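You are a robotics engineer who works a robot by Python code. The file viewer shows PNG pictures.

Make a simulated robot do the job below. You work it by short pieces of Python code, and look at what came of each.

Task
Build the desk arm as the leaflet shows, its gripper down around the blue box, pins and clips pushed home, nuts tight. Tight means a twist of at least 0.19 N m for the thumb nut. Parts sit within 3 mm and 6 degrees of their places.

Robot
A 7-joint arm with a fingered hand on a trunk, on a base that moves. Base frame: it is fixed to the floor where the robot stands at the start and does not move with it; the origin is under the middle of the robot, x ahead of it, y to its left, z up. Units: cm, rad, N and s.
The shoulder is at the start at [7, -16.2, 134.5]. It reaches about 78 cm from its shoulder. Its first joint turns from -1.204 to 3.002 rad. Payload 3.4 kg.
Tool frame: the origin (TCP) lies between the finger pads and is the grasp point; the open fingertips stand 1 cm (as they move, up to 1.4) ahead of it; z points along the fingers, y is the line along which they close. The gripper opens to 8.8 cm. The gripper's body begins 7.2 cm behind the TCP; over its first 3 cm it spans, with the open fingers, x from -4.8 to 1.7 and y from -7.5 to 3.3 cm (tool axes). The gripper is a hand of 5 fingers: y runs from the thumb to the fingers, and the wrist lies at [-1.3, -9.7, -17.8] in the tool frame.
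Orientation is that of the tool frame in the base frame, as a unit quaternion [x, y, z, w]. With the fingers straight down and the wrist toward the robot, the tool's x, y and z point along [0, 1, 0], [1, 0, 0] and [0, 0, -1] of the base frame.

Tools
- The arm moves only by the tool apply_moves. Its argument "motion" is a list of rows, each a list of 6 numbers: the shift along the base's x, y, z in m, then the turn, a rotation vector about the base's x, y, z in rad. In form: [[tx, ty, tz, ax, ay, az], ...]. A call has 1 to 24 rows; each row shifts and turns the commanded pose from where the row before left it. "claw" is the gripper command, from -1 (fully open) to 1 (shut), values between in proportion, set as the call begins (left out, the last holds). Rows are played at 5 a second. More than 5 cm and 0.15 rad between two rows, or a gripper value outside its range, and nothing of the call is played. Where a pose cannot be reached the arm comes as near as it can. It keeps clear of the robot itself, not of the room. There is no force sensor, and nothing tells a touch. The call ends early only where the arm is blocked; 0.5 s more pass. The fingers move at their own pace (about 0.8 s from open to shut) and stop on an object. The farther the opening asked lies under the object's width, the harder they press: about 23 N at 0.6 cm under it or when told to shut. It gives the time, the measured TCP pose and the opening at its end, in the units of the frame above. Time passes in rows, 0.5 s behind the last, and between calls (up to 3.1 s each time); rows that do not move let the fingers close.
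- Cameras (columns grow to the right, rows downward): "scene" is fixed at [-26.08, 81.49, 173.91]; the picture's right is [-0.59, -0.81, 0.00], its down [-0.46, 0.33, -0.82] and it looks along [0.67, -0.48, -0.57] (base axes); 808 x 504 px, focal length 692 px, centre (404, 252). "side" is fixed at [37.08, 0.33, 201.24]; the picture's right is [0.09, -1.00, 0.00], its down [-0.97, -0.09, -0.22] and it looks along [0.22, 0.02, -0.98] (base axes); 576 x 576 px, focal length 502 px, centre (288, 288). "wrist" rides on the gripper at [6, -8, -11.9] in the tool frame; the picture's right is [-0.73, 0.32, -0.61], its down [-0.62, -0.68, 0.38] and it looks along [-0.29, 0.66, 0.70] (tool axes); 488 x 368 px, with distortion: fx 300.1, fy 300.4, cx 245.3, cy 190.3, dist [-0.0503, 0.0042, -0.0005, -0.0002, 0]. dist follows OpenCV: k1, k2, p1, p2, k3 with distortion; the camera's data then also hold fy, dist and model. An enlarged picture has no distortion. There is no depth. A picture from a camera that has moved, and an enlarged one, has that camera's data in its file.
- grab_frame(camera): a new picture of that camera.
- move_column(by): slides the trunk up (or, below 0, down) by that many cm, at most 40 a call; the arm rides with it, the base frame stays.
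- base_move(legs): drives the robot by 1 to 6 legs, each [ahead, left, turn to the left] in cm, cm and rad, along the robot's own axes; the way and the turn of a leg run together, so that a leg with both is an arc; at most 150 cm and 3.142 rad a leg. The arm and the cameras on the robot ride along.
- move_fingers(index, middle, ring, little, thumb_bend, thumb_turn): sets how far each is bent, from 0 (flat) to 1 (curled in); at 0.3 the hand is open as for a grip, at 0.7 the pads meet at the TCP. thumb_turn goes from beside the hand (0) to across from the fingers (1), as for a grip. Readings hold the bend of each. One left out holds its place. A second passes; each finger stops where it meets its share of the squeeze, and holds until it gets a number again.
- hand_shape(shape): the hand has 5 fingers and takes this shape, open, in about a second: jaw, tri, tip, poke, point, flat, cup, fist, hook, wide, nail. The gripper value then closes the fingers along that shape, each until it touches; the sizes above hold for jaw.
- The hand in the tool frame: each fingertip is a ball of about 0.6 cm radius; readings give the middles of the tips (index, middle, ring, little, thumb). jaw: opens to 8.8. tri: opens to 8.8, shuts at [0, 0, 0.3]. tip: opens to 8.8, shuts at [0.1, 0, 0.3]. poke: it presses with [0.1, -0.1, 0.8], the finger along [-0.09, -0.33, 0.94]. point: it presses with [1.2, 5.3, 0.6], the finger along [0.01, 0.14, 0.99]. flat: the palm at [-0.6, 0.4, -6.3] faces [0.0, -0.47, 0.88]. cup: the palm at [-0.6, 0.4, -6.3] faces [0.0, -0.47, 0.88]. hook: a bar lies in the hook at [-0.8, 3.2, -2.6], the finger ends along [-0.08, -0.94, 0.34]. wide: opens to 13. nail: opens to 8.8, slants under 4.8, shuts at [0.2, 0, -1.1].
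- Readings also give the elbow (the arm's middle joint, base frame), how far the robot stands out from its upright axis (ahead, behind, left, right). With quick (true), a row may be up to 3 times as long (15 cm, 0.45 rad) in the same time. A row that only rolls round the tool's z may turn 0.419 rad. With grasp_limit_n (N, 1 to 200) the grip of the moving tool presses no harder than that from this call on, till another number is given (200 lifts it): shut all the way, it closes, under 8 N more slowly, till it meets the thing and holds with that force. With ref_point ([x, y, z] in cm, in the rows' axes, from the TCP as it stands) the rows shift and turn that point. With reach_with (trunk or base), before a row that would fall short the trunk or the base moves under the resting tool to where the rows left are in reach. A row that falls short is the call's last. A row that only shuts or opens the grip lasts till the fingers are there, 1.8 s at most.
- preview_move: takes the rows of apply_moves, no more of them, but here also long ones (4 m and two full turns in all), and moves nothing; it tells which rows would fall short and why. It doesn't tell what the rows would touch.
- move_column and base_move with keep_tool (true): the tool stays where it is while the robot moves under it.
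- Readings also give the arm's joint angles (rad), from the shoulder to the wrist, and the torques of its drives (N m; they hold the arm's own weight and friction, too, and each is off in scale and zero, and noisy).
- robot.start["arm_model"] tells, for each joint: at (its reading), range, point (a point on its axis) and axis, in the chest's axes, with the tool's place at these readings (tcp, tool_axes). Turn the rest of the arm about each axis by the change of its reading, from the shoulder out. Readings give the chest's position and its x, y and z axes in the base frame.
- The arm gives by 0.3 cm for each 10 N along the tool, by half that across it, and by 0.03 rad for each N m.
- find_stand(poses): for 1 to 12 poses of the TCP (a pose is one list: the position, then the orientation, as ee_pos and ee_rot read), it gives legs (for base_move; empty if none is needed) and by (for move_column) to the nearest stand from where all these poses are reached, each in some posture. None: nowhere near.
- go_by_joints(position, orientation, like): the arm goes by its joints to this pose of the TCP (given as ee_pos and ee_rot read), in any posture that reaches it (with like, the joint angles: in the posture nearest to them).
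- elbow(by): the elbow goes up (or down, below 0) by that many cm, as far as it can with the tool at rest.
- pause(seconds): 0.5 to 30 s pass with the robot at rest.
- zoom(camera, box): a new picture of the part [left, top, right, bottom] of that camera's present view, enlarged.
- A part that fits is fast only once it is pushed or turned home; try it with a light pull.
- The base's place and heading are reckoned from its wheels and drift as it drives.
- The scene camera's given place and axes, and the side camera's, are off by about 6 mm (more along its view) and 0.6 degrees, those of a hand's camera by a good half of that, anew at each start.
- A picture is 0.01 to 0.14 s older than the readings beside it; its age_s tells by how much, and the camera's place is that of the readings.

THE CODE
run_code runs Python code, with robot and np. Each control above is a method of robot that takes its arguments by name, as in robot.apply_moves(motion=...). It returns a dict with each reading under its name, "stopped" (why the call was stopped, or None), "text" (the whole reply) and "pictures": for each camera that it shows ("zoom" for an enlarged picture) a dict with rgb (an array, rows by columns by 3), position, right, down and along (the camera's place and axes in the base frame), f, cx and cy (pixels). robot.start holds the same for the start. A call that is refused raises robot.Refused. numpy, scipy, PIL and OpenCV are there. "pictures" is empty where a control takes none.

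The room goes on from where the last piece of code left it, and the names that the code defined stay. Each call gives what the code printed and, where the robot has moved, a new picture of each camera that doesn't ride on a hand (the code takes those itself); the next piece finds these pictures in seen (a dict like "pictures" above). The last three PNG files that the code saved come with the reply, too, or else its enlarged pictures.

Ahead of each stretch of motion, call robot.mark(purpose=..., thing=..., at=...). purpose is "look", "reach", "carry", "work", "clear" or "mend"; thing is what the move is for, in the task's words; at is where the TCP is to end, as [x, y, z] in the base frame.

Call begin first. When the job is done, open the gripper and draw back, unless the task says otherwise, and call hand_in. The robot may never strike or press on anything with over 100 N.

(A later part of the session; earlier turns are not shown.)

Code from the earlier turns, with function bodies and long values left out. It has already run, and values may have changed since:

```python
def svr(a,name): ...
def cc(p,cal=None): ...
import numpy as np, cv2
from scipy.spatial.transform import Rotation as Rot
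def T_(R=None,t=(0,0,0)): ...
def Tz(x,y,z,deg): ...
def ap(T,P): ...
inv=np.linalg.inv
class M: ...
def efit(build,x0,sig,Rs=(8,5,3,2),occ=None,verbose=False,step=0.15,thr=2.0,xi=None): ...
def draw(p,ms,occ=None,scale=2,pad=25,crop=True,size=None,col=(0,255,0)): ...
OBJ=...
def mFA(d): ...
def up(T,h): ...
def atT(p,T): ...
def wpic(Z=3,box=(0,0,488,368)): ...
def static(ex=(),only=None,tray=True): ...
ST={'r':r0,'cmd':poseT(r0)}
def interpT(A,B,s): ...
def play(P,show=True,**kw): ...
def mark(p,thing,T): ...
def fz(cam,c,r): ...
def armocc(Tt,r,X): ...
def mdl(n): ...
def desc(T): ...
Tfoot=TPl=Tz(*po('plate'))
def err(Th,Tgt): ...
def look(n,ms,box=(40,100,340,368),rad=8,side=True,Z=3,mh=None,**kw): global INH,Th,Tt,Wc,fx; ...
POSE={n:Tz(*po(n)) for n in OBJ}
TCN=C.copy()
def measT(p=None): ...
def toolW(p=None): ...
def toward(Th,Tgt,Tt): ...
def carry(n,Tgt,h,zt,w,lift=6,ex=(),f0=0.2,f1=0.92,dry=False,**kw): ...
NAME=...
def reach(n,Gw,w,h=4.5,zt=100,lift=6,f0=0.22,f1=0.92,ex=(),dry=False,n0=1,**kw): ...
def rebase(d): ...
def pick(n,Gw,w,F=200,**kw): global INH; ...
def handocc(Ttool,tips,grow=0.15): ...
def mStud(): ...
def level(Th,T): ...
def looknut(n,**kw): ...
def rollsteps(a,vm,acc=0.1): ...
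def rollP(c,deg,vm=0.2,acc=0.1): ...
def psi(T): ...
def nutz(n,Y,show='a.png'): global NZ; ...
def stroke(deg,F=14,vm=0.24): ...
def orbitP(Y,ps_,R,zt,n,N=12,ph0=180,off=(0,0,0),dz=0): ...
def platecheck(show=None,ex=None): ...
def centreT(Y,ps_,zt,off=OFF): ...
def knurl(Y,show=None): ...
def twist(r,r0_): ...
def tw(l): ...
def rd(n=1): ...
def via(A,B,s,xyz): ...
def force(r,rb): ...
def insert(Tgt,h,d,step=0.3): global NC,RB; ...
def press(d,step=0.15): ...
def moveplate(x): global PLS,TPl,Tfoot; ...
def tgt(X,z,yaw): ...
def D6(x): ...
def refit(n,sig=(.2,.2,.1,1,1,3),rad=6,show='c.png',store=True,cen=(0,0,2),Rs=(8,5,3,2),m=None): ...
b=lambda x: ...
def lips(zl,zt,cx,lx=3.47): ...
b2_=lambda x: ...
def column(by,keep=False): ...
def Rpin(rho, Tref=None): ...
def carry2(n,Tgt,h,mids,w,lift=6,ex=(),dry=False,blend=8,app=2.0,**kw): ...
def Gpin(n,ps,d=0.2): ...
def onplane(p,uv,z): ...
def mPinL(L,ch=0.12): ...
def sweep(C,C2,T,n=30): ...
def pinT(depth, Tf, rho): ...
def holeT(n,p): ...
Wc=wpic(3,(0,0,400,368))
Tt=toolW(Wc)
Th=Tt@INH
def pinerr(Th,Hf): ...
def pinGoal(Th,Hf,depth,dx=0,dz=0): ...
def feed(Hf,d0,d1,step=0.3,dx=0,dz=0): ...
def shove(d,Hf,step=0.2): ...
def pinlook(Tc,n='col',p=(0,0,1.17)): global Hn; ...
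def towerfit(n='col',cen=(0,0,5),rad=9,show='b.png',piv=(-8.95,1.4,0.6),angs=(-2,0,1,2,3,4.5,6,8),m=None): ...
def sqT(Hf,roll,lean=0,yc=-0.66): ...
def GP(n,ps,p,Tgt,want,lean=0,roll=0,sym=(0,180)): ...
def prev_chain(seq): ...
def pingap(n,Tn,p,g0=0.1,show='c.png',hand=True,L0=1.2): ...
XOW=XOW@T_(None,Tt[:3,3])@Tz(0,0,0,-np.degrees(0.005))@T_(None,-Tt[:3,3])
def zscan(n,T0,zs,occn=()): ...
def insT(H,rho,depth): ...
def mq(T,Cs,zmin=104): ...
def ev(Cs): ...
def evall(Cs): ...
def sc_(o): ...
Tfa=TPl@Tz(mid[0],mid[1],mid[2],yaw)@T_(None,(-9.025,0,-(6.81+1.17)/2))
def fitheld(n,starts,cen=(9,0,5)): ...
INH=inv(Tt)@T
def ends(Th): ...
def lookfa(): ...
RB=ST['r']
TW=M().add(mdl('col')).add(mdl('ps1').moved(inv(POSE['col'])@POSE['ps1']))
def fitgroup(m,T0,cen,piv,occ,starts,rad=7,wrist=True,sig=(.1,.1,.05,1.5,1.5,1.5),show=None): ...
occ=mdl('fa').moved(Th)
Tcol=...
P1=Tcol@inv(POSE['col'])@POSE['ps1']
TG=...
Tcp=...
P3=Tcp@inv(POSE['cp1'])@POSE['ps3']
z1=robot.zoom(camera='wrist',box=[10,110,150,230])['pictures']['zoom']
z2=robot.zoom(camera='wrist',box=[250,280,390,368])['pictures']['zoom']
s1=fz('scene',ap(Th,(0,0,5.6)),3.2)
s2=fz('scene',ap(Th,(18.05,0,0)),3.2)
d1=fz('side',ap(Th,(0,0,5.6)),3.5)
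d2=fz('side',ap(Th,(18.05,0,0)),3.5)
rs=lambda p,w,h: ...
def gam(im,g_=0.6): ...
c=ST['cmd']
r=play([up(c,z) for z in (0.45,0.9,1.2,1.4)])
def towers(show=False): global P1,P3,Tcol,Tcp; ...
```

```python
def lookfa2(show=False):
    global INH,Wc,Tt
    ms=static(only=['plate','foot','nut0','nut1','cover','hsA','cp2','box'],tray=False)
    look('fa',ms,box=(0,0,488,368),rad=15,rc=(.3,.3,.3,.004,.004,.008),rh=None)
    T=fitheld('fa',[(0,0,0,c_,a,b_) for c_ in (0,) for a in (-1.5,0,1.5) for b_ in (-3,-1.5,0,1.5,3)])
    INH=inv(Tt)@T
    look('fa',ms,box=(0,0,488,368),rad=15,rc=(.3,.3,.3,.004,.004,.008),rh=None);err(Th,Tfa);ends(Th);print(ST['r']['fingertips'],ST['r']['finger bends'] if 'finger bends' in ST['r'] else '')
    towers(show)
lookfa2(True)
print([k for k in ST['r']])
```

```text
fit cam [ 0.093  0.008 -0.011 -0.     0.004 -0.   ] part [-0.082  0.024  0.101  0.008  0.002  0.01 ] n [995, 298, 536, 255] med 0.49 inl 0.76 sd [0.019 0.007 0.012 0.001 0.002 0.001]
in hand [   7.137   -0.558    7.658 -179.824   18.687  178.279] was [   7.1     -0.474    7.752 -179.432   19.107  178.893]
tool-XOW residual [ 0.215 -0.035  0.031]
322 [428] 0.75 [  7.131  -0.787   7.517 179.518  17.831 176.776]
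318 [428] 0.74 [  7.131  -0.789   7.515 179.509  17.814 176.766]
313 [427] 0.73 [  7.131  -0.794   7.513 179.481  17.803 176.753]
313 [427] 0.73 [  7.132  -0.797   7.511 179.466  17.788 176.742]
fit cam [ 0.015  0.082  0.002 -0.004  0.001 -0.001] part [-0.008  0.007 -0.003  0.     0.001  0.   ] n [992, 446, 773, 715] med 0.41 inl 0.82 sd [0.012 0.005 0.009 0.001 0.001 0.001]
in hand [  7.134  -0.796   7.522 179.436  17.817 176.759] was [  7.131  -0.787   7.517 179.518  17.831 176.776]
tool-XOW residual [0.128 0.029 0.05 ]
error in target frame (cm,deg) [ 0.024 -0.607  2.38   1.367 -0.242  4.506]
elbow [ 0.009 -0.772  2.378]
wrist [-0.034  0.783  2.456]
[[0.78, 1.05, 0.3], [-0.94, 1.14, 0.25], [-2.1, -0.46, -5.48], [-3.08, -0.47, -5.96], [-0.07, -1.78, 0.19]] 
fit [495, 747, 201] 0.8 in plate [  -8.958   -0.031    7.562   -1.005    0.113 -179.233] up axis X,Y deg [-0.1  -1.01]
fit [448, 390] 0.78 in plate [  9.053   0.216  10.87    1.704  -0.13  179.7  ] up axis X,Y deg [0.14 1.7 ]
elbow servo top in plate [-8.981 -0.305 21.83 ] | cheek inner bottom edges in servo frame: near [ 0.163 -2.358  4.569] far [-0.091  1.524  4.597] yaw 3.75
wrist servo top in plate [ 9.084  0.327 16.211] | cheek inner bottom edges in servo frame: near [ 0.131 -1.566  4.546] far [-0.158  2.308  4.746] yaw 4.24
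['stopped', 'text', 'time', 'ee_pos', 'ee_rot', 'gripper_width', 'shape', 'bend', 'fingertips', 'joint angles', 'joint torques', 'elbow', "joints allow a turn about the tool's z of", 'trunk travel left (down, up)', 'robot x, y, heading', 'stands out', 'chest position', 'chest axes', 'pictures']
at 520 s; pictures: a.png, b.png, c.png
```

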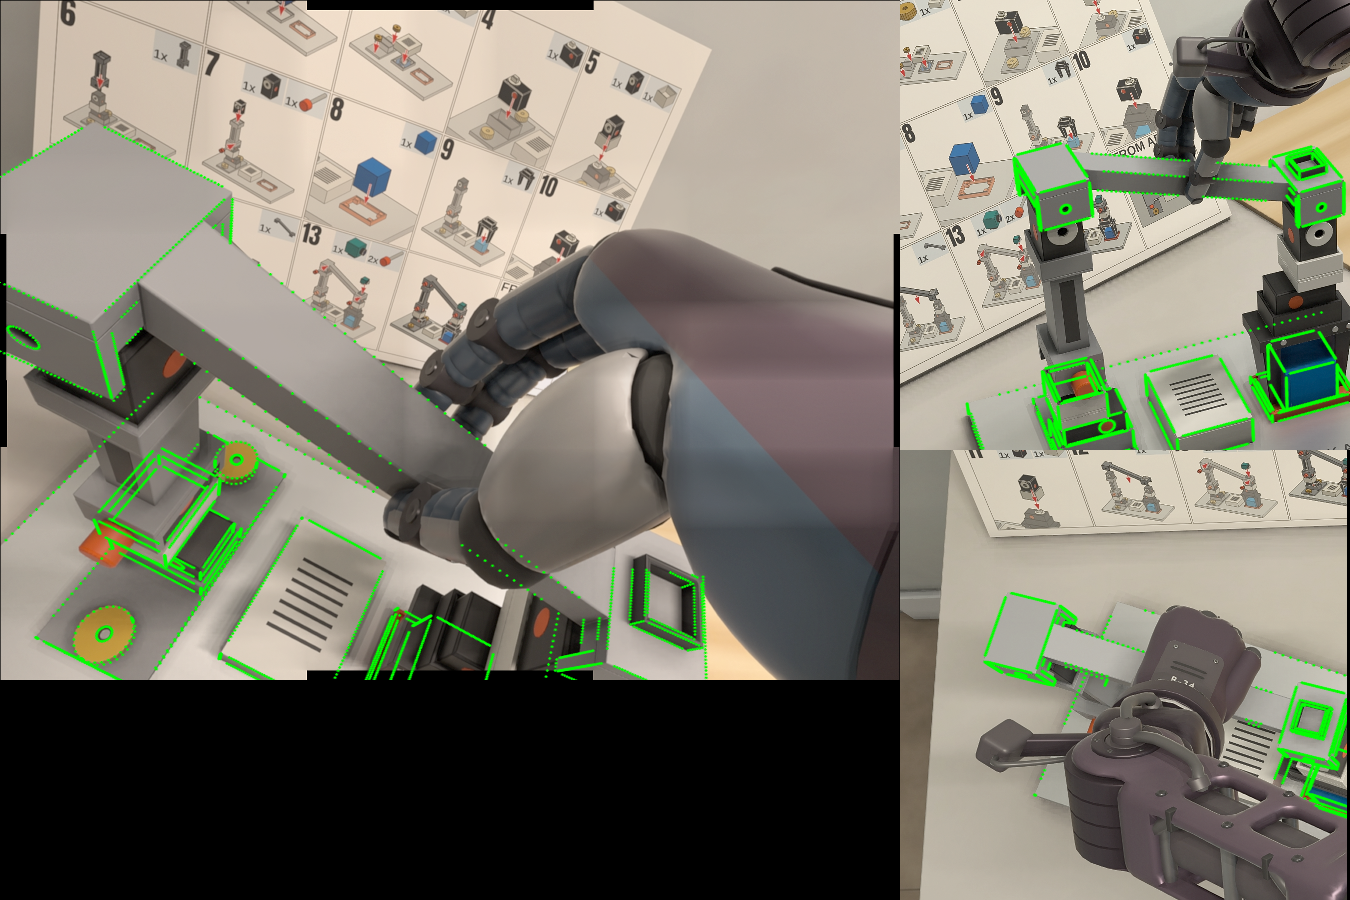

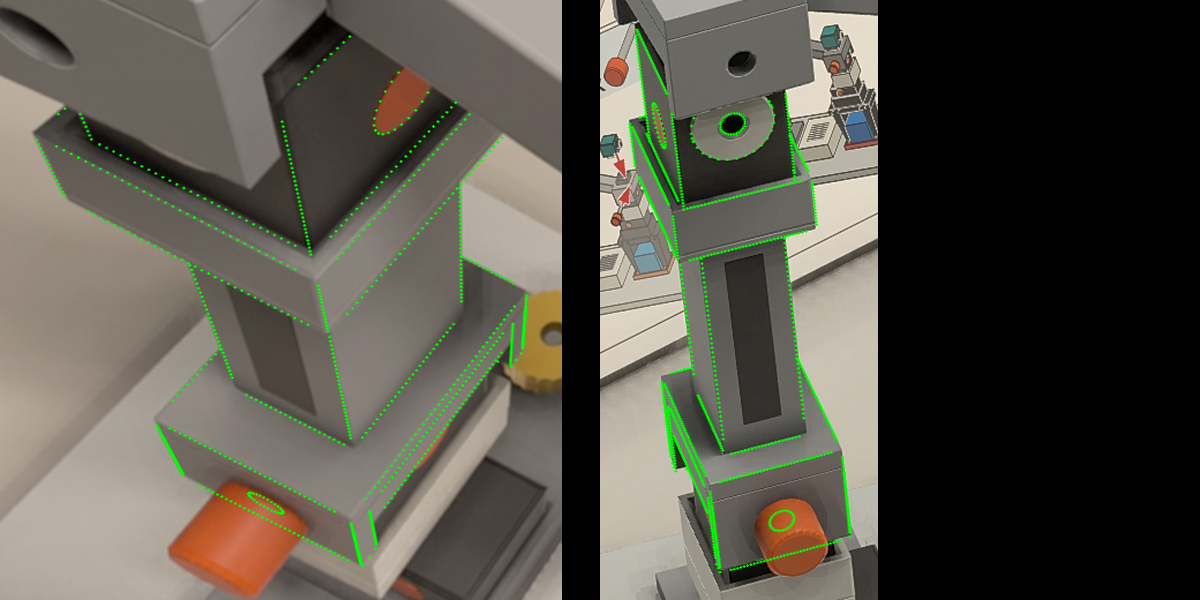

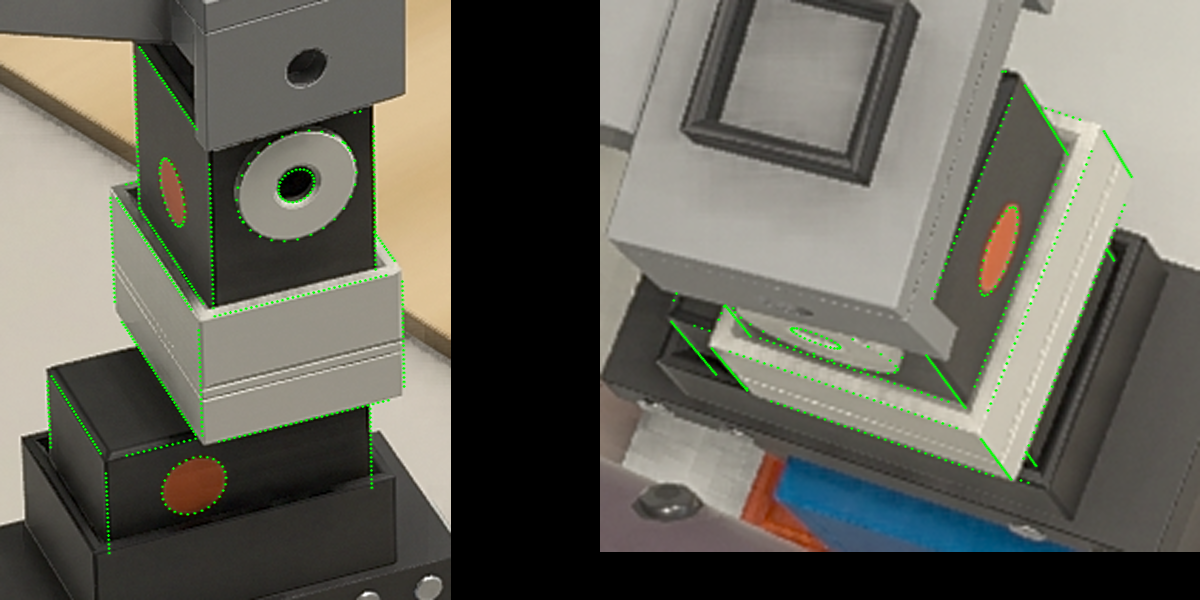

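```python
def Ffork(th,yfar,h,dx=0):
    a=np.array([18.05,0,-5.638]);a/=np.linalg.norm(a);p=np.array([0,1.945,5.638])
    R=Rot.from_rotvec(a*np.radians(th)/a[0]).as_matrix()
    return Tfa@T_(None,(dx,yfar-1.945,h))@T_(None,p)@T_(R,(0,0,0))@T_(None,-p)
F1=Ffork(-3,2.1,2.65);print(desc(inv(Tfa)@F1))
N=toward(Th,F1,Tt);c=ST['cmd']
mark('mend',NAME['fa'],N)
r=play([up(interpT(c,N,.1),.2)]+[up(interpT(c,N,s),.2*(1-s)) for s in (.3,.55,.8,1)],claw=1.0,grasp_limit_n=11)
lookfa2()
```

```text
[ 0.034 -0.137  2.76  -3.     0.025  0.937]
t 521.1 stop None pos [62.47, 31.26, 108.21] w 1.39 q [1.333, 1.025, -1.792, 1.787, 0.648, -0.944, 1.897] elb [40.09, 7.28, 135.67]
  rows 5 meas-cmd [ 0.153 -0.077 -0.133] [0.001 0.002 0.001]
fit cam [-0.078  0.023  0.043 -0.001 -0.004 -0.   ] part [-0.005  0.052  0.046  0.011  0.01  -0.004] n [1113, 288, 275, 196] med 0.45 inl 0.77 sd [0.025 0.009 0.018 0.001 0.003 0.001]
in hand [  7.195  -0.817   7.493 178.782  17.316 176.991] was [  7.134  -0.796   7.522 179.436  17.817 176.759]
tool-XOW residual [0.04  0.016 0.057]
231 [334] 0.69 [   7.303   -0.679    7.38  -179.912   16.577  177.525]
231 [334] 0.69 [   7.303   -0.68     7.38  -179.914   16.576  177.522]
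230 [334] 0.69 [   7.303   -0.679    7.38  -179.91    16.58   177.526]
230 [335] 0.69 [   7.303   -0.68     7.38  -179.913   16.579  177.524]
fit cam [-0.029  0.064 -0.047 -0.003 -0.002 -0.001] part [ 0.247 -0.062  0.132  0.003 -0.033 -0.007] n [1107, 196, 277, 217] med 0.43 inl 0.76 sd [0.028 0.011 0.017 0.001 0.003 0.002]
in hand [   7.354   -0.431    7.243 -177.986   15.965  177.851] was [   7.303   -0.679    7.38  -179.912   16.577  177.525]
tool-XOW residual [0.08  0.024 0.02 ]
error in target frame (cm,deg) [-0.019  0.203  3.08  -0.597  1.558 -0.064]
elbow [0.167 0.274 3.077]
wrist [0.006 0.195 2.589]
[[0.77, 1.05, 0.32], [-0.62, 1.11, 0.32], [-2.1, -0.46, -5.48], [-3.08, -0.47, -5.96], [-0.07, -1.83, 0.31]] 
fit [618, 779, 222] 0.76 in plate [  -8.951    0.051    7.552   -0.219   -0.024 -179.   ] up axis X,Y deg [ 0.03 -0.22]
fit [440, 267] 0.82 in plate [  9.051  -0.042  10.842   0.54   -0.168 179.724] up axis X,Y deg [0.17 0.54]
elbow servo top in plate [-8.943 -0.027 21.823] | cheek inner bottom edges in servo frame: near [ 0.1   -1.638  5.308] far [0.17  2.251 5.254] yaw -1.06
wrist servo top in plate [ 9.086 -0.04  16.183] | cheek inner bottom edges in servo frame: near [-0.025 -1.829  4.802] far [-0.002  2.061  4.792] yaw -0.33
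at 523 s; pictures: scene, side, a.png
```

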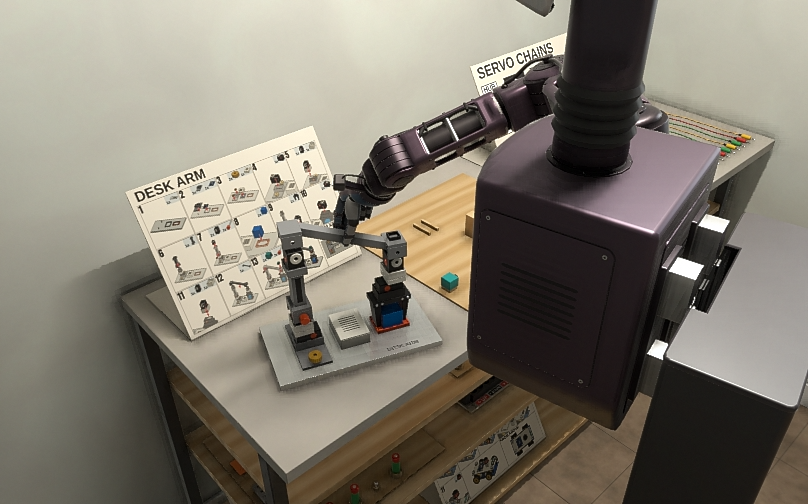

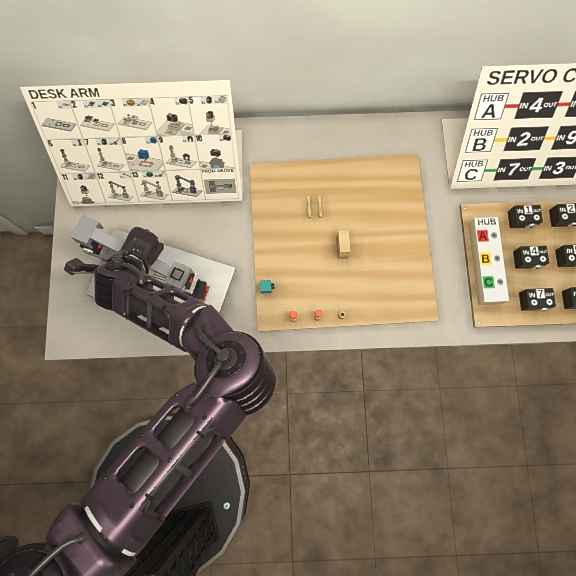

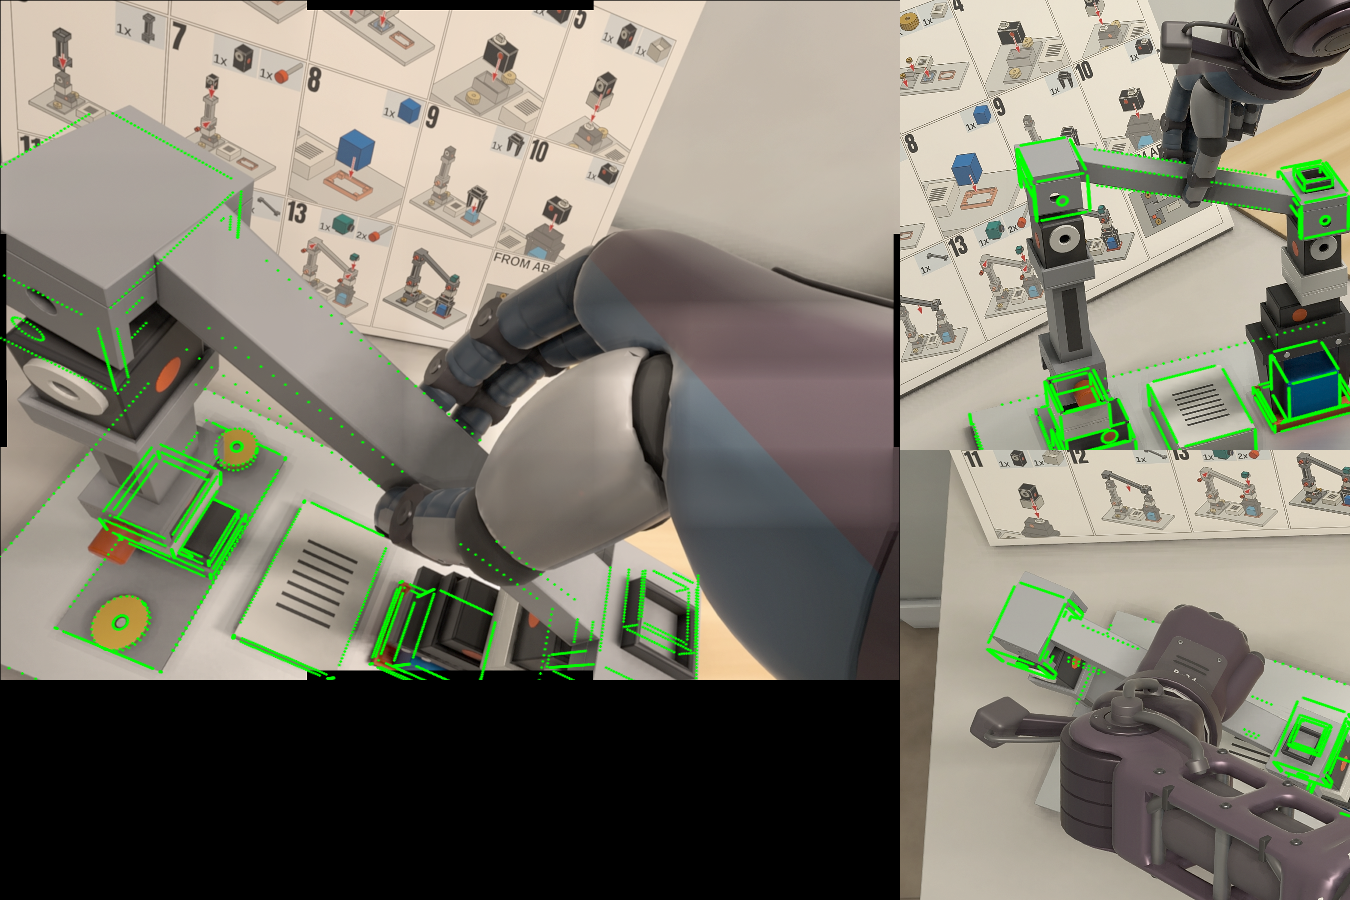

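```python
def fromdesc(d): return T_(Rot.from_euler('xyz',d[3:],degrees=True).as_matrix(),d[:3])
INH0=fromdesc(np.array([7.171,-0.099,7.492,179.494,17.586,-178.145]));print(desc(INH0))
def fitheld2(angs=np.arange(-7,3.1,1.0)):
    p=atT(Wc,Tt@TCN);ho=handocc(Tt,ST['r']['fingertips'],0.15);m=mdl('fa');out=[];g0=np.array([0,-0.35,0.25])
    for a in angs:
        A=Tt@T_(None,g0)@Tz(0,0,0,-a);B_=T_(None,-g0)@INH0
        bb=lambda x:[(p,m.moved(A@D6(x)@B_),ho)]
        x,i=efit(bb,np.zeros(6),(.08,.08,.08,.8,.8,1.0),Rs=(9,6,4,3,2));T=A@D6(x)@B_
        out.append((sum(i['n'])*i['inl'],T,i['n'],i['inl'],a))
    out.sort(key=lambda a:-a[0])
    for a in out[:2]: print(round(a[0]),a[2],round(a[3],2),a[4],desc(inv(Tt)@a[1]))
    return out[0][1]
def lookfa2(show=False,tw=True):
    global INH,Wc,Tt
    ms=static(only=['plate','foot','nut0','nut1','cover','hsA','cp2','box'],tray=False)
    Wc=wpic(3,(0,0,488,368));Tt=toolW(Wc)
    INH=inv(Tt)@fitheld2()
    look('fa',ms,box=(0,0,488,368),rad=15,rc=(.3,.3,.3,.004,.004,.008),rh=None);err(Th,Tfa);ends(Th)
    if tw: towers(show)
lookfa2()
```

```text
[   7.171   -0.099    7.492  179.494   17.586 -178.145]
328 [460] 0.71 -1.0 [   7.323   -0.061    7.45  -179.615   17.133 -177.874]
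328 [460] 0.71 0.0 [   7.323   -0.062    7.449 -179.616   17.128 -177.877]
fit cam [-0.045  0.035 -0.032 -0.001 -0.002 -0.002] part [ 0.007 -0.001 -0.001 -0.001 -0.    -0.   ] n [1111, 477, 732, 693] med 0.40 inl 0.81 sd [0.013 0.005 0.01  0.001 0.001 0.001]
in hand [   7.323   -0.055    7.451 -179.575   17.152 -177.85 ] was [   7.323   -0.061    7.45  -179.615   17.133 -177.874]
tool-XOW residual [0.101 0.017 0.019]
error in target frame (cm,deg) [-0.037  0.586  2.851 -3.536  0.139 -4.117]
elbow [0.01  1.004 2.838]
wrist [-0.076 -0.638  2.805]
fit [656, 772, 268] 0.75 in plate [  -8.952    0.06     7.548   -0.196   -0.035 -179.063] up axis X,Y deg [ 0.04 -0.19]
fit [435, 250] 0.84 in plate [  9.052  -0.04   10.844   0.465  -0.152 179.706] up axis X,Y deg [0.15 0.46]
elbow servo top in plate [-8.94  -0.012 21.819] | cheek inner bottom edges in servo frame: near [-0.161 -0.971  5.172] far [0.179 2.895 4.92 ] yaw -5.04
wrist servo top in plate [ 9.085 -0.044 16.186] | cheek inner bottom edges in servo frame: near [-0.225 -2.709  5.113] far [0.072 1.164 4.9  ] yaw -4.38
at 523 s; pictures: a.png
```

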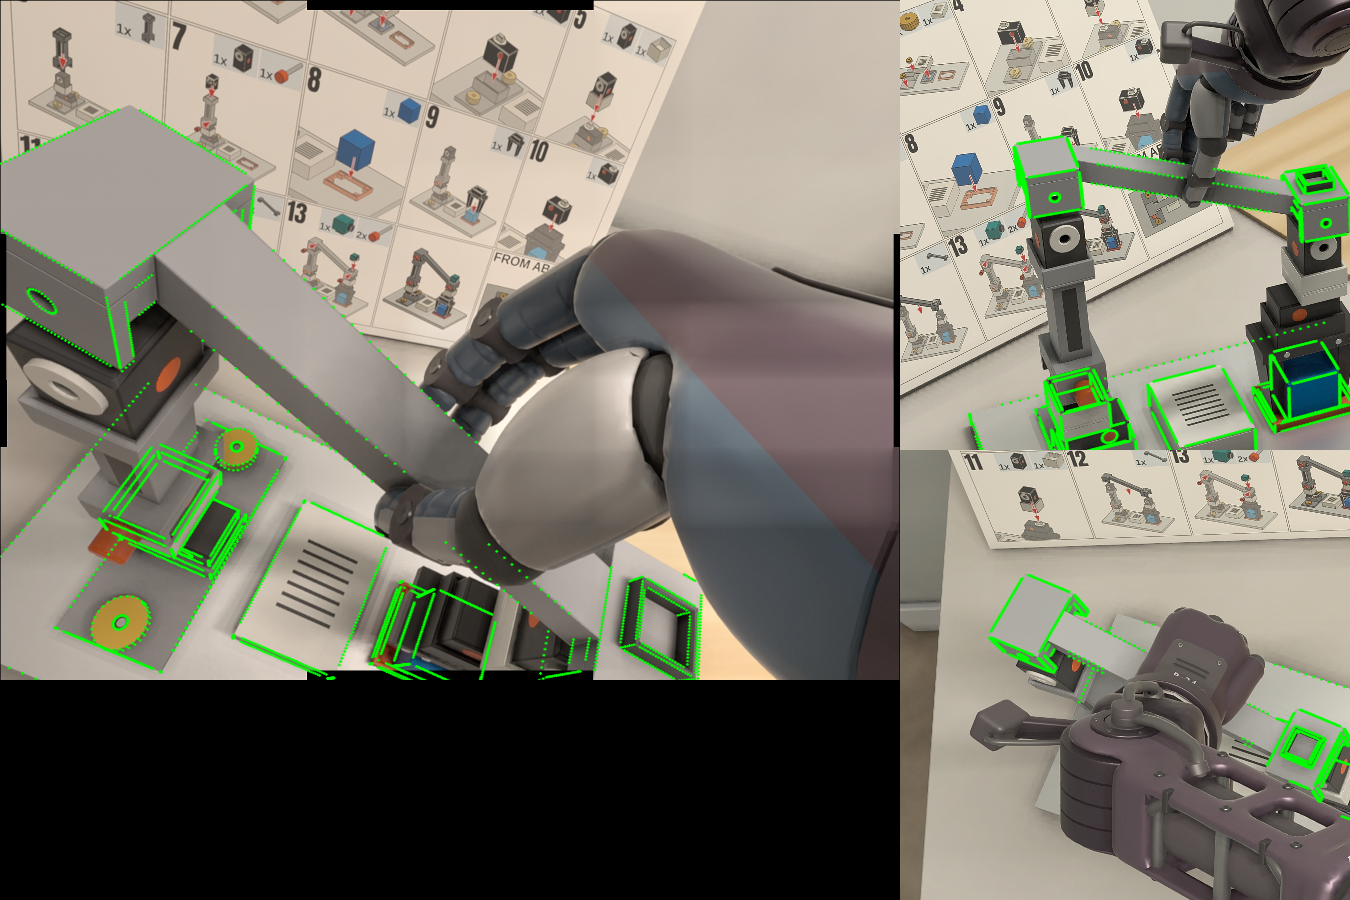

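```python
F2=Ffork(-8,2.2,2.5);print(desc(inv(Tfa)@F2))
N=toward(Th,F2,Tt);c=ST['cmd']
mark('mend',NAME['fa'],N)
r=play([interpT(c,N,s) for s in (.08,.25,.45,.65,.82,.94,1)])
lookfa2()
```

```text
[ 0.102 -0.509  2.825 -7.997  0.174  2.491]
t 524.4 stop None pos [62.78, 31.12, 108.04] w 1.43 q [1.368, 1.033, -1.812, 1.702, 0.85, -0.81, 1.653] elb [39.7, 7.11, 136.45]
  rows 7 meas-cmd [ 0.142 -0.068 -0.205] [ 0.004  0.002 -0.001]
315 [423] 0.74 2.0 [   7.293   -0.211    7.439 -179.675   17.109 -179.013]
314 [423] 0.74 1.0 [   7.293   -0.21     7.439 -179.673   17.112 -179.009]
fit cam [-0.114  0.075 -0.018 -0.004 -0.004 -0.005] part [ 0.017  0.006 -0.023 -0.002  0.001 -0.002] n [1160, 475, 781, 487] med 0.41 inl 0.79 sd [0.012 0.005 0.01  0.001 0.001 0.001]
in hand [   7.295   -0.192    7.461 -179.662   17.225 -178.896] was [   7.293   -0.211    7.439 -179.675   17.109 -179.013]
tool-XOW residual [0.101 0.026 0.093]
error in target frame (cm,deg) [ 0.148 -0.621  2.837 -7.768  0.453  3.348]
elbow [0.147 0.301 2.775]
wrist [0.117 0.592 2.684]
fit [576, 791, 44] 0.78 in plate [  -8.951    0.062    7.532   -0.155   -0.052 -179.045] up axis X,Y deg [ 0.05 -0.15]
fit [470, 144] 0.81 in plate [  9.052  -0.026  10.848   0.477  -0.083 179.873] up axis X,Y deg [0.08 0.48]
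elbow servo top in plate [-8.935  0.    21.803] | cheek inner bottom edges in servo frame: near [ 0.221 -1.767  5.277] far [0.053 2.082 4.743] yaw 2.41
wrist servo top in plate [ 9.078 -0.029 16.189] | cheek inner bottom edges in servo frame: near [ 0.237 -1.571  5.149] far [0.039 2.281 4.648] yaw 2.92
at 524 s; pictures: scene, side, a.png
```

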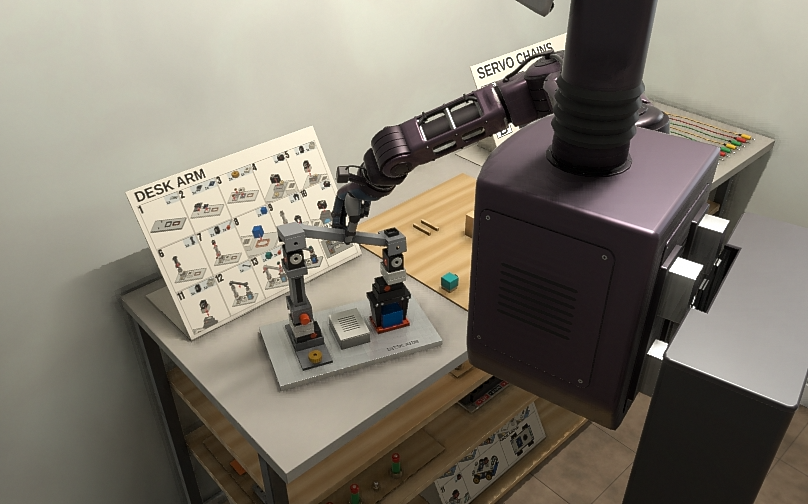

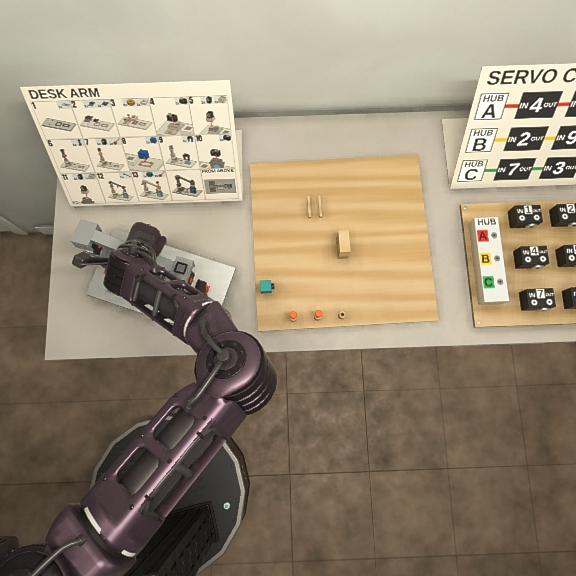

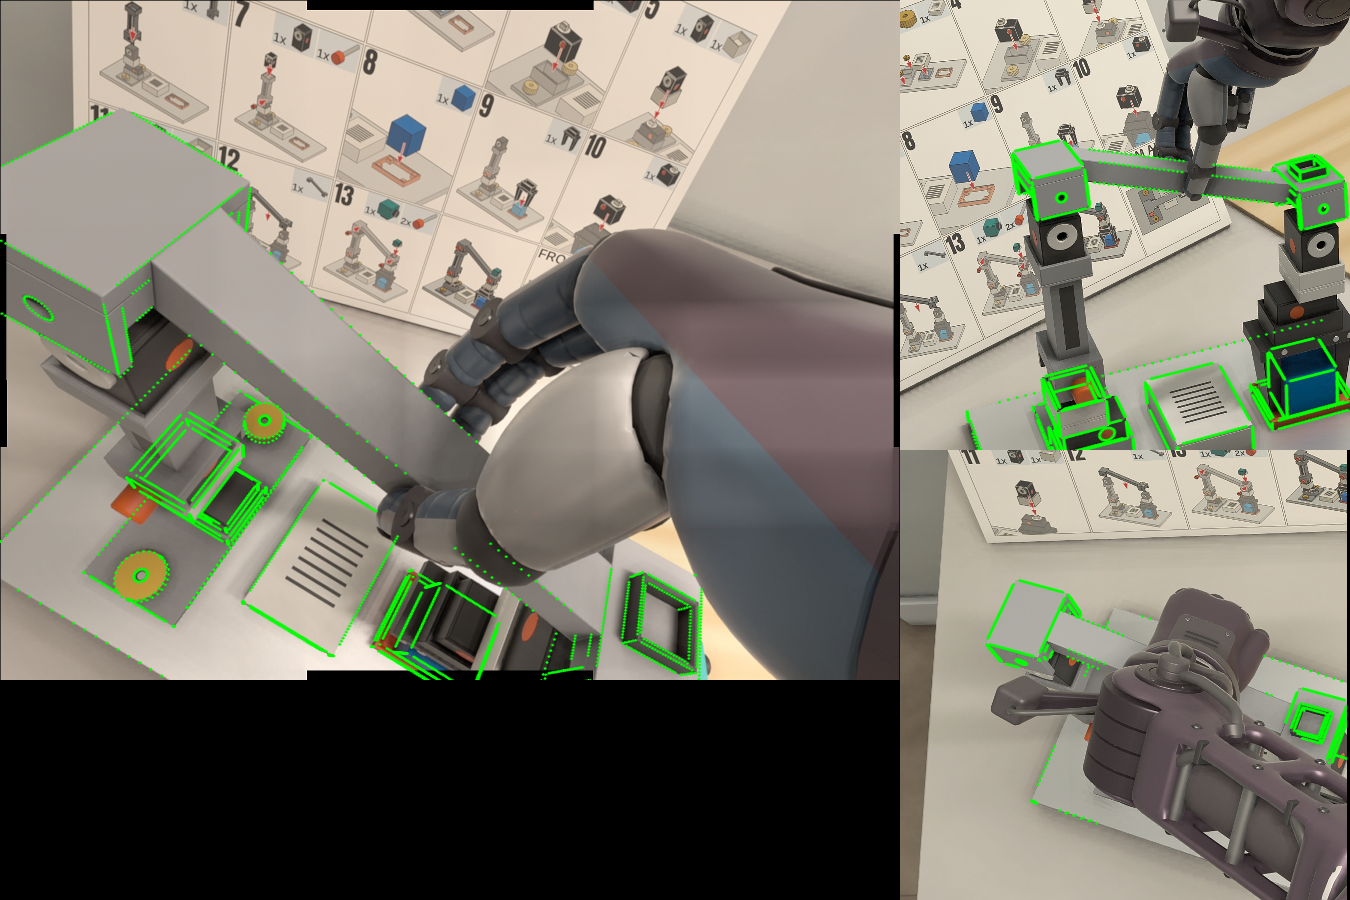

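```python
RB=ST['r']
N=toward(Th,Ffork(-8,2.25,1.88),Tt);c=ST['cmd']
r=play([interpT(c,N,s) for s in (.3,.7,1)]);force(r,RB)
lookfa2()
```

```text
t 525.3 stop None pos [62.81, 31.29, 107.58] w 1.43 q [1.372, 1.012, -1.841, 1.681, 0.841, -0.801, 1.682] elb [40.03, 7.37, 136.43]
  rows 3 meas-cmd [ 0.118  0.066 -0.073] [0.002 0.003 0.001]
force on things (N) [-0.5 -0.4  0.3] moment [-0.05 -0.08 -0.1 ]
329 [436] 0.75 1.0 [   7.296   -0.219    7.44  -179.747   17.094 -179.02 ]
326 [437] 0.75 2.0 [   7.295   -0.219    7.438 -179.74    17.099 -179.018]
fit cam [-0.09   0.011  0.034 -0.001 -0.004 -0.003] part [ 0.011 -0.002 -0.016 -0.002 -0.    -0.001] n [1193, 479, 775, 494] med 0.39 inl 0.81 sd [0.012 0.005 0.01  0.001 0.001 0.001]
in hand [   7.292   -0.205    7.454 -179.704   17.187 -178.956] was [   7.296   -0.219    7.44  -179.747   17.094 -179.02 ]
tool-XOW residual [0.057 0.049 0.014]
error in target frame (cm,deg) [ 0.027 -0.518  2.16  -8.106  0.074  2.679]
elbow [-0.01   0.442  2.092]
wrist [0.001 0.491 2.125]
fit [568, 777, 43] 0.78 in plate [  -8.954    0.051    7.544   -0.159   -0.051 -179.065] up axis X,Y deg [ 0.05 -0.16]
fit [447, 146] 0.82 in plate [  9.051  -0.029  10.848   0.529  -0.098 179.822] up axis X,Y deg [0.1  0.53]
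elbow servo top in plate [-8.939 -0.012 21.815] | cheek inner bottom edges in servo frame: near [ 0.051 -1.619  4.595] far [-0.07   2.229  4.038] yaw 1.76
wrist servo top in plate [ 9.079 -0.027 16.189] | cheek inner bottom edges in servo frame: near [ 0.106 -1.676  4.6  ] far [-0.047  2.176  4.08 ] yaw 2.3
at 525 s; pictures: scene, side, a.png
```

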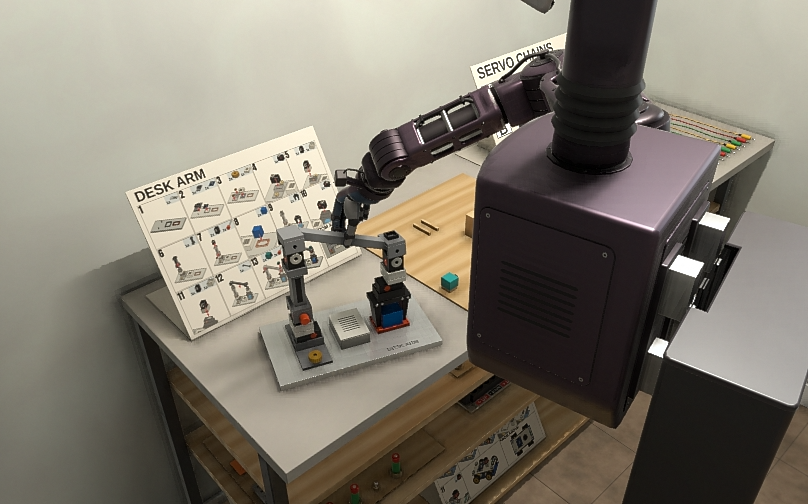

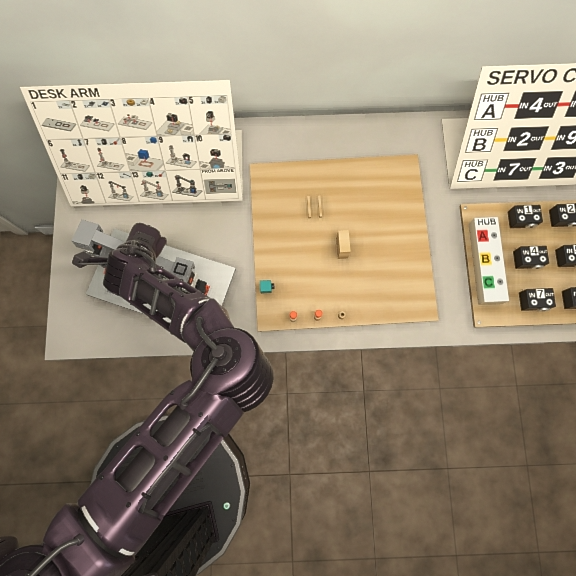

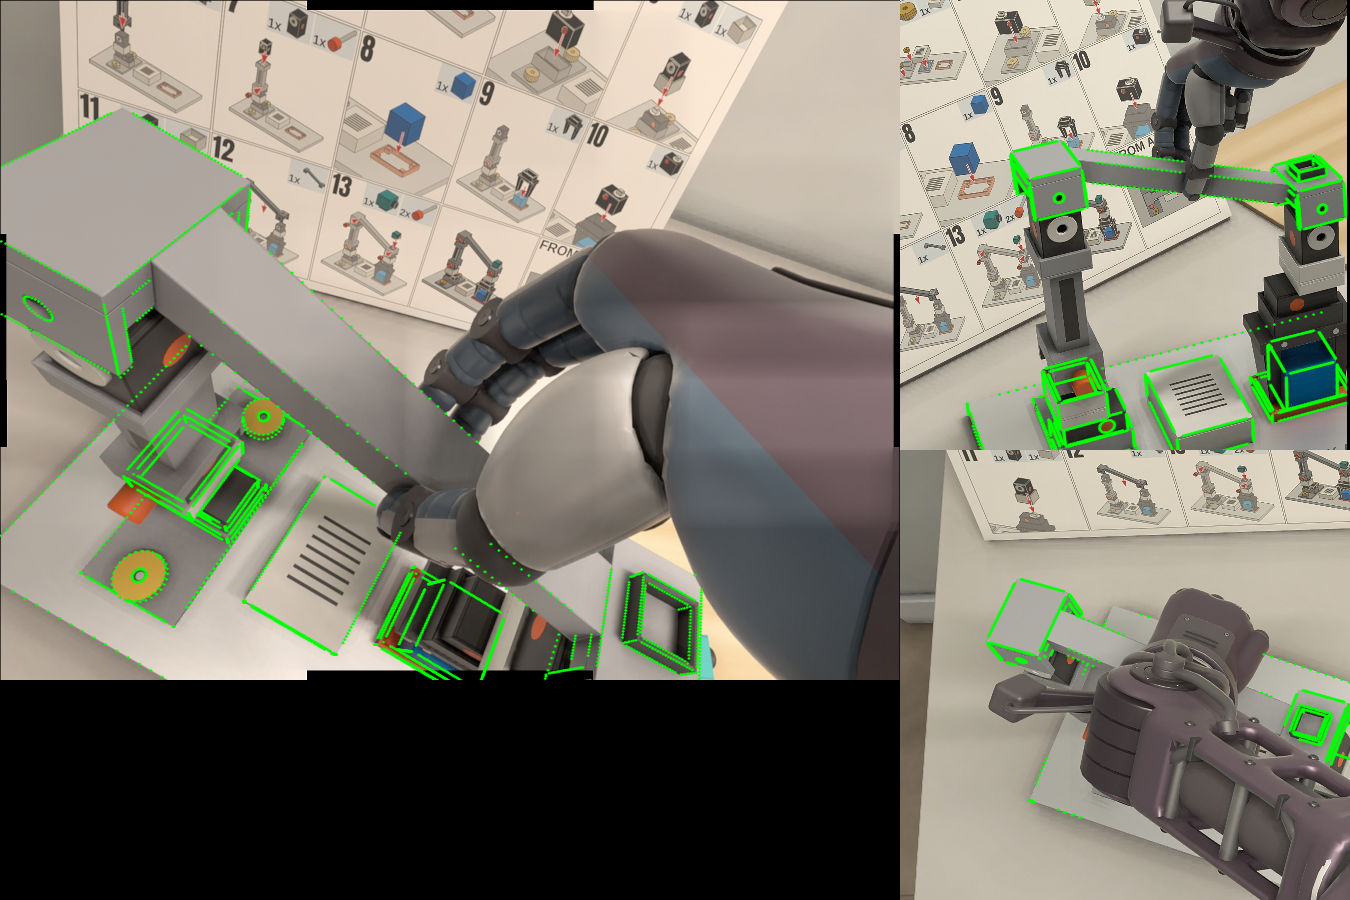

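```python
r=play([toward(Th,Ffork(*a),Tt) for a in ((-8,2.05,1.88),(-7.8,1.85,1.88),(-7,1.72,1.88))]);force(r,RB)
lookfa2()
```

```text
t 526.3 stop None pos [62.27, 31.05, 107.62] w 1.43 q [1.358, 1.03, -1.831, 1.724, 0.78, -0.824, 1.738] elb [39.7, 6.81, 136.43]
  rows 3 meas-cmd [ 0.132 -0.235 -0.042] [0.004 0.004 0.001]
force on things (N) [-1.   0.4 -0.1] moment [-0.13 -0.03 -0.11]
325 [442] 0.74 1.0 [   7.384   -0.278    7.34  -179.673   16.357 -179.555]
323 [448] 0.72 0.0 [   7.384   -0.259    7.348 -179.58    16.391 -179.506]
fit cam [-0.005  0.105 -0.041 -0.005  0.    -0.002] part [ 0.008  0.007  0.001  0.001 -0.001  0.   ] n [1255, 467, 765, 548] med 0.38 inl 0.81 sd [0.012 0.005 0.01  0.001 0.001 0.001]
in hand [   7.393   -0.271    7.341 -179.633   16.303 -179.563] was [   7.384   -0.278    7.34  -179.673   16.357 -179.555]
tool-XOW residual [0.047 0.107 0.051]
error in target frame (cm,deg) [ 0.166 -0.906  2.38  -6.748  1.146  2.526]
elbow [ 0.265 -0.101  2.332]
wrist [0.162 0.027 2.011]
fit [498, 764, 79] 0.82 in plate [  -8.956    0.036    7.562   -0.165   -0.088 -178.952] up axis X,Y deg [ 0.09 -0.16]
fit [454, 140] 0.81 in plate [  9.052  -0.132  10.857  -0.244  -0.121 179.875] up axis X,Y deg [ 0.12 -0.24]
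elbow servo top in plate [-8.932 -0.028 21.833] | cheek inner bottom edges in servo frame: near [ 0.282 -2.129  4.769] far [0.171 1.732 4.303] yaw 1.49
wrist servo top in plate [ 9.081 -0.203 16.198] | cheek inner bottom edges in servo frame: near [ 0.236 -1.941  4.453] far [0.088 1.917 3.973] yaw 2.09
at 526 s; pictures: scene, side, a.png
```

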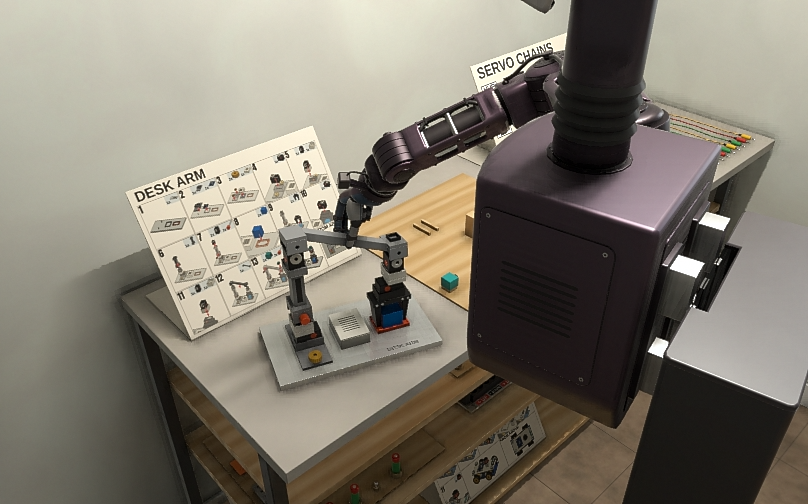

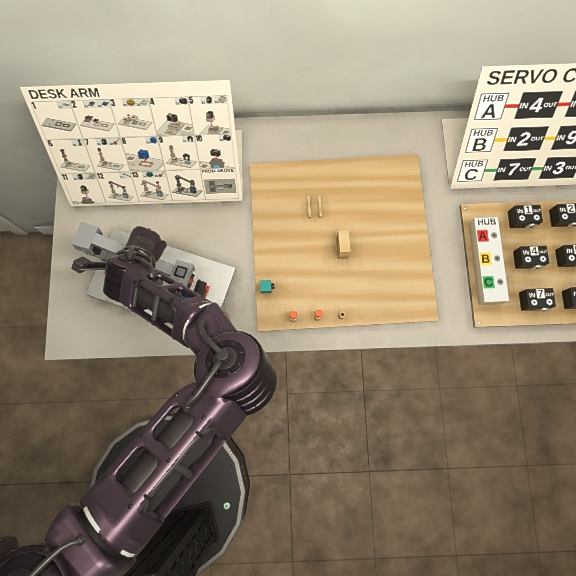

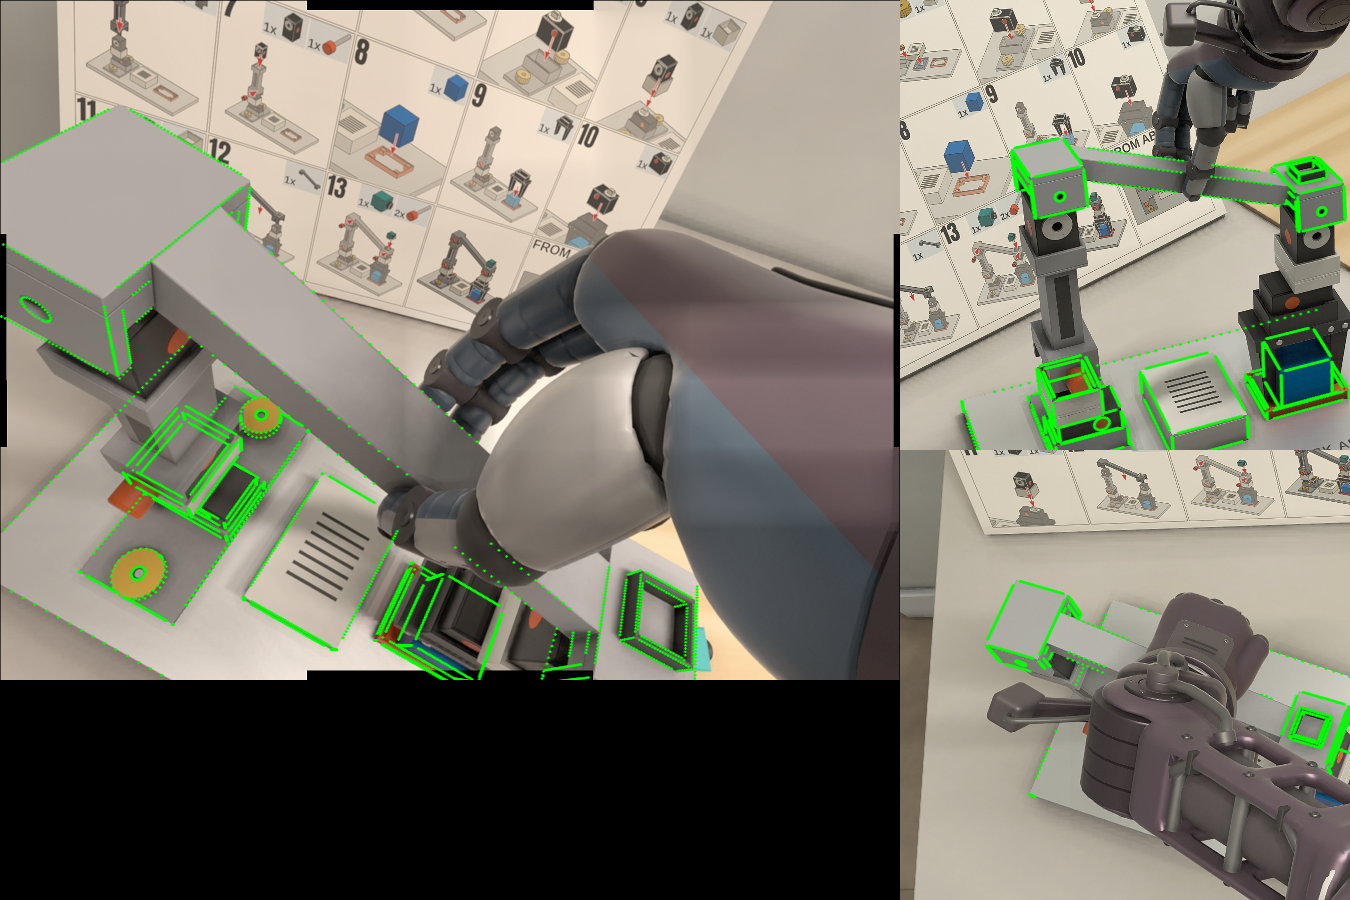

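```python
def Ffork2(th,ye,ze,yw,zw,dx=0):
    e=np.array([0,1.945,5.638]);w_=np.array([18.05,1.945,0])
    E_=np.array([-8.955+dx,-0.01+ye,21.815-4.25+ze]);W_=np.array([9.095+dx,-0.028+yw,16.189-4.25+zw])
    a=(w_-e)/np.linalg.norm(w_-e);b2=(W_-E_)/np.linalg.norm(W_-E_)
    R0=Rot.from_rotvec(a*np.radians(th)/a[0]).as_matrix();v=np.cross(a,b2);R=Rot.from_rotvec(v).as_matrix()@R0
    return TPl@T_(R,(E_+W_)/2-R@((e+w_)/2))
seq=[(-7,1.95,4.34,1.74,3.95),(-7,2.12,4.3,1.74,3.9),(-7,2.12,4.05,1.74,3.75),(-7,2.12,3.88,1.74,3.65)]
r=play([toward(Th,Ffork2(*a),Tt) for a in seq]);force(r,RB)
lookfa2()
```

```text
t 527.3 stop None pos [62.56, 31.31, 107.12] w 1.44 q [1.349, 1.011, -1.829, 1.703, 0.784, -0.833, 1.749] elb [40.06, 7.51, 136.05]
  rows 4 meas-cmd [ 0.167 -0.079 -0.163] [ 0.001 -0.003  0.005]
force on things (N) [ 1.3  1.  -1.9] moment [-0.09 -0.04 -0.12]
313 [457] 0.68 3.0 [   7.276   -0.333    7.457 -179.659   17.204  179.896]
310 [457] 0.68 2.0 [   7.275   -0.333    7.456 -179.653   17.219  179.904]
fit cam [-0.009  0.018 -0.036 -0.001  0.    -0.002] part [-0.007  0.004  0.009  0.001  0.     0.001] n [1178, 473, 782, 546] med 0.39 inl 0.81 sd [0.012 0.005 0.01  0.001 0.001 0.001]
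in hand [   7.281   -0.342    7.45  -179.693   17.132  179.845] was [   7.276   -0.333    7.457 -179.659   17.204  179.896]
tool-XOW residual [0.075 0.04  0.038]
error in target frame (cm,deg) [ 0.065 -0.695  1.742 -7.     0.011  2.261]
elbow [0.034 0.135 1.692]
wrist [0.046 0.16  1.73 ]
fit [497, 738, 68] 0.8 in plate [  -8.96     0.037    7.559   -0.041   -0.025 -178.792] up axis X,Y deg [ 0.03 -0.04]
fit [420, 143] 0.83 in plate [  9.05   -0.05   10.851   0.151  -0.1   179.557] up axis X,Y deg [0.1  0.15]
elbow servo top in plate [-8.952  0.003 21.83 ] | cheek inner bottom edges in servo frame: near [ 0.076 -1.926  4.136] far [0.003 1.934 3.661] yaw 1.06
wrist servo top in plate [ 9.077 -0.084 16.193] | cheek inner bottom edges in servo frame: near [ 0.146 -1.931  4.172] far [0.003 1.928 3.701] yaw 2.15
at 527 s; pictures: scene, side, a.png
```

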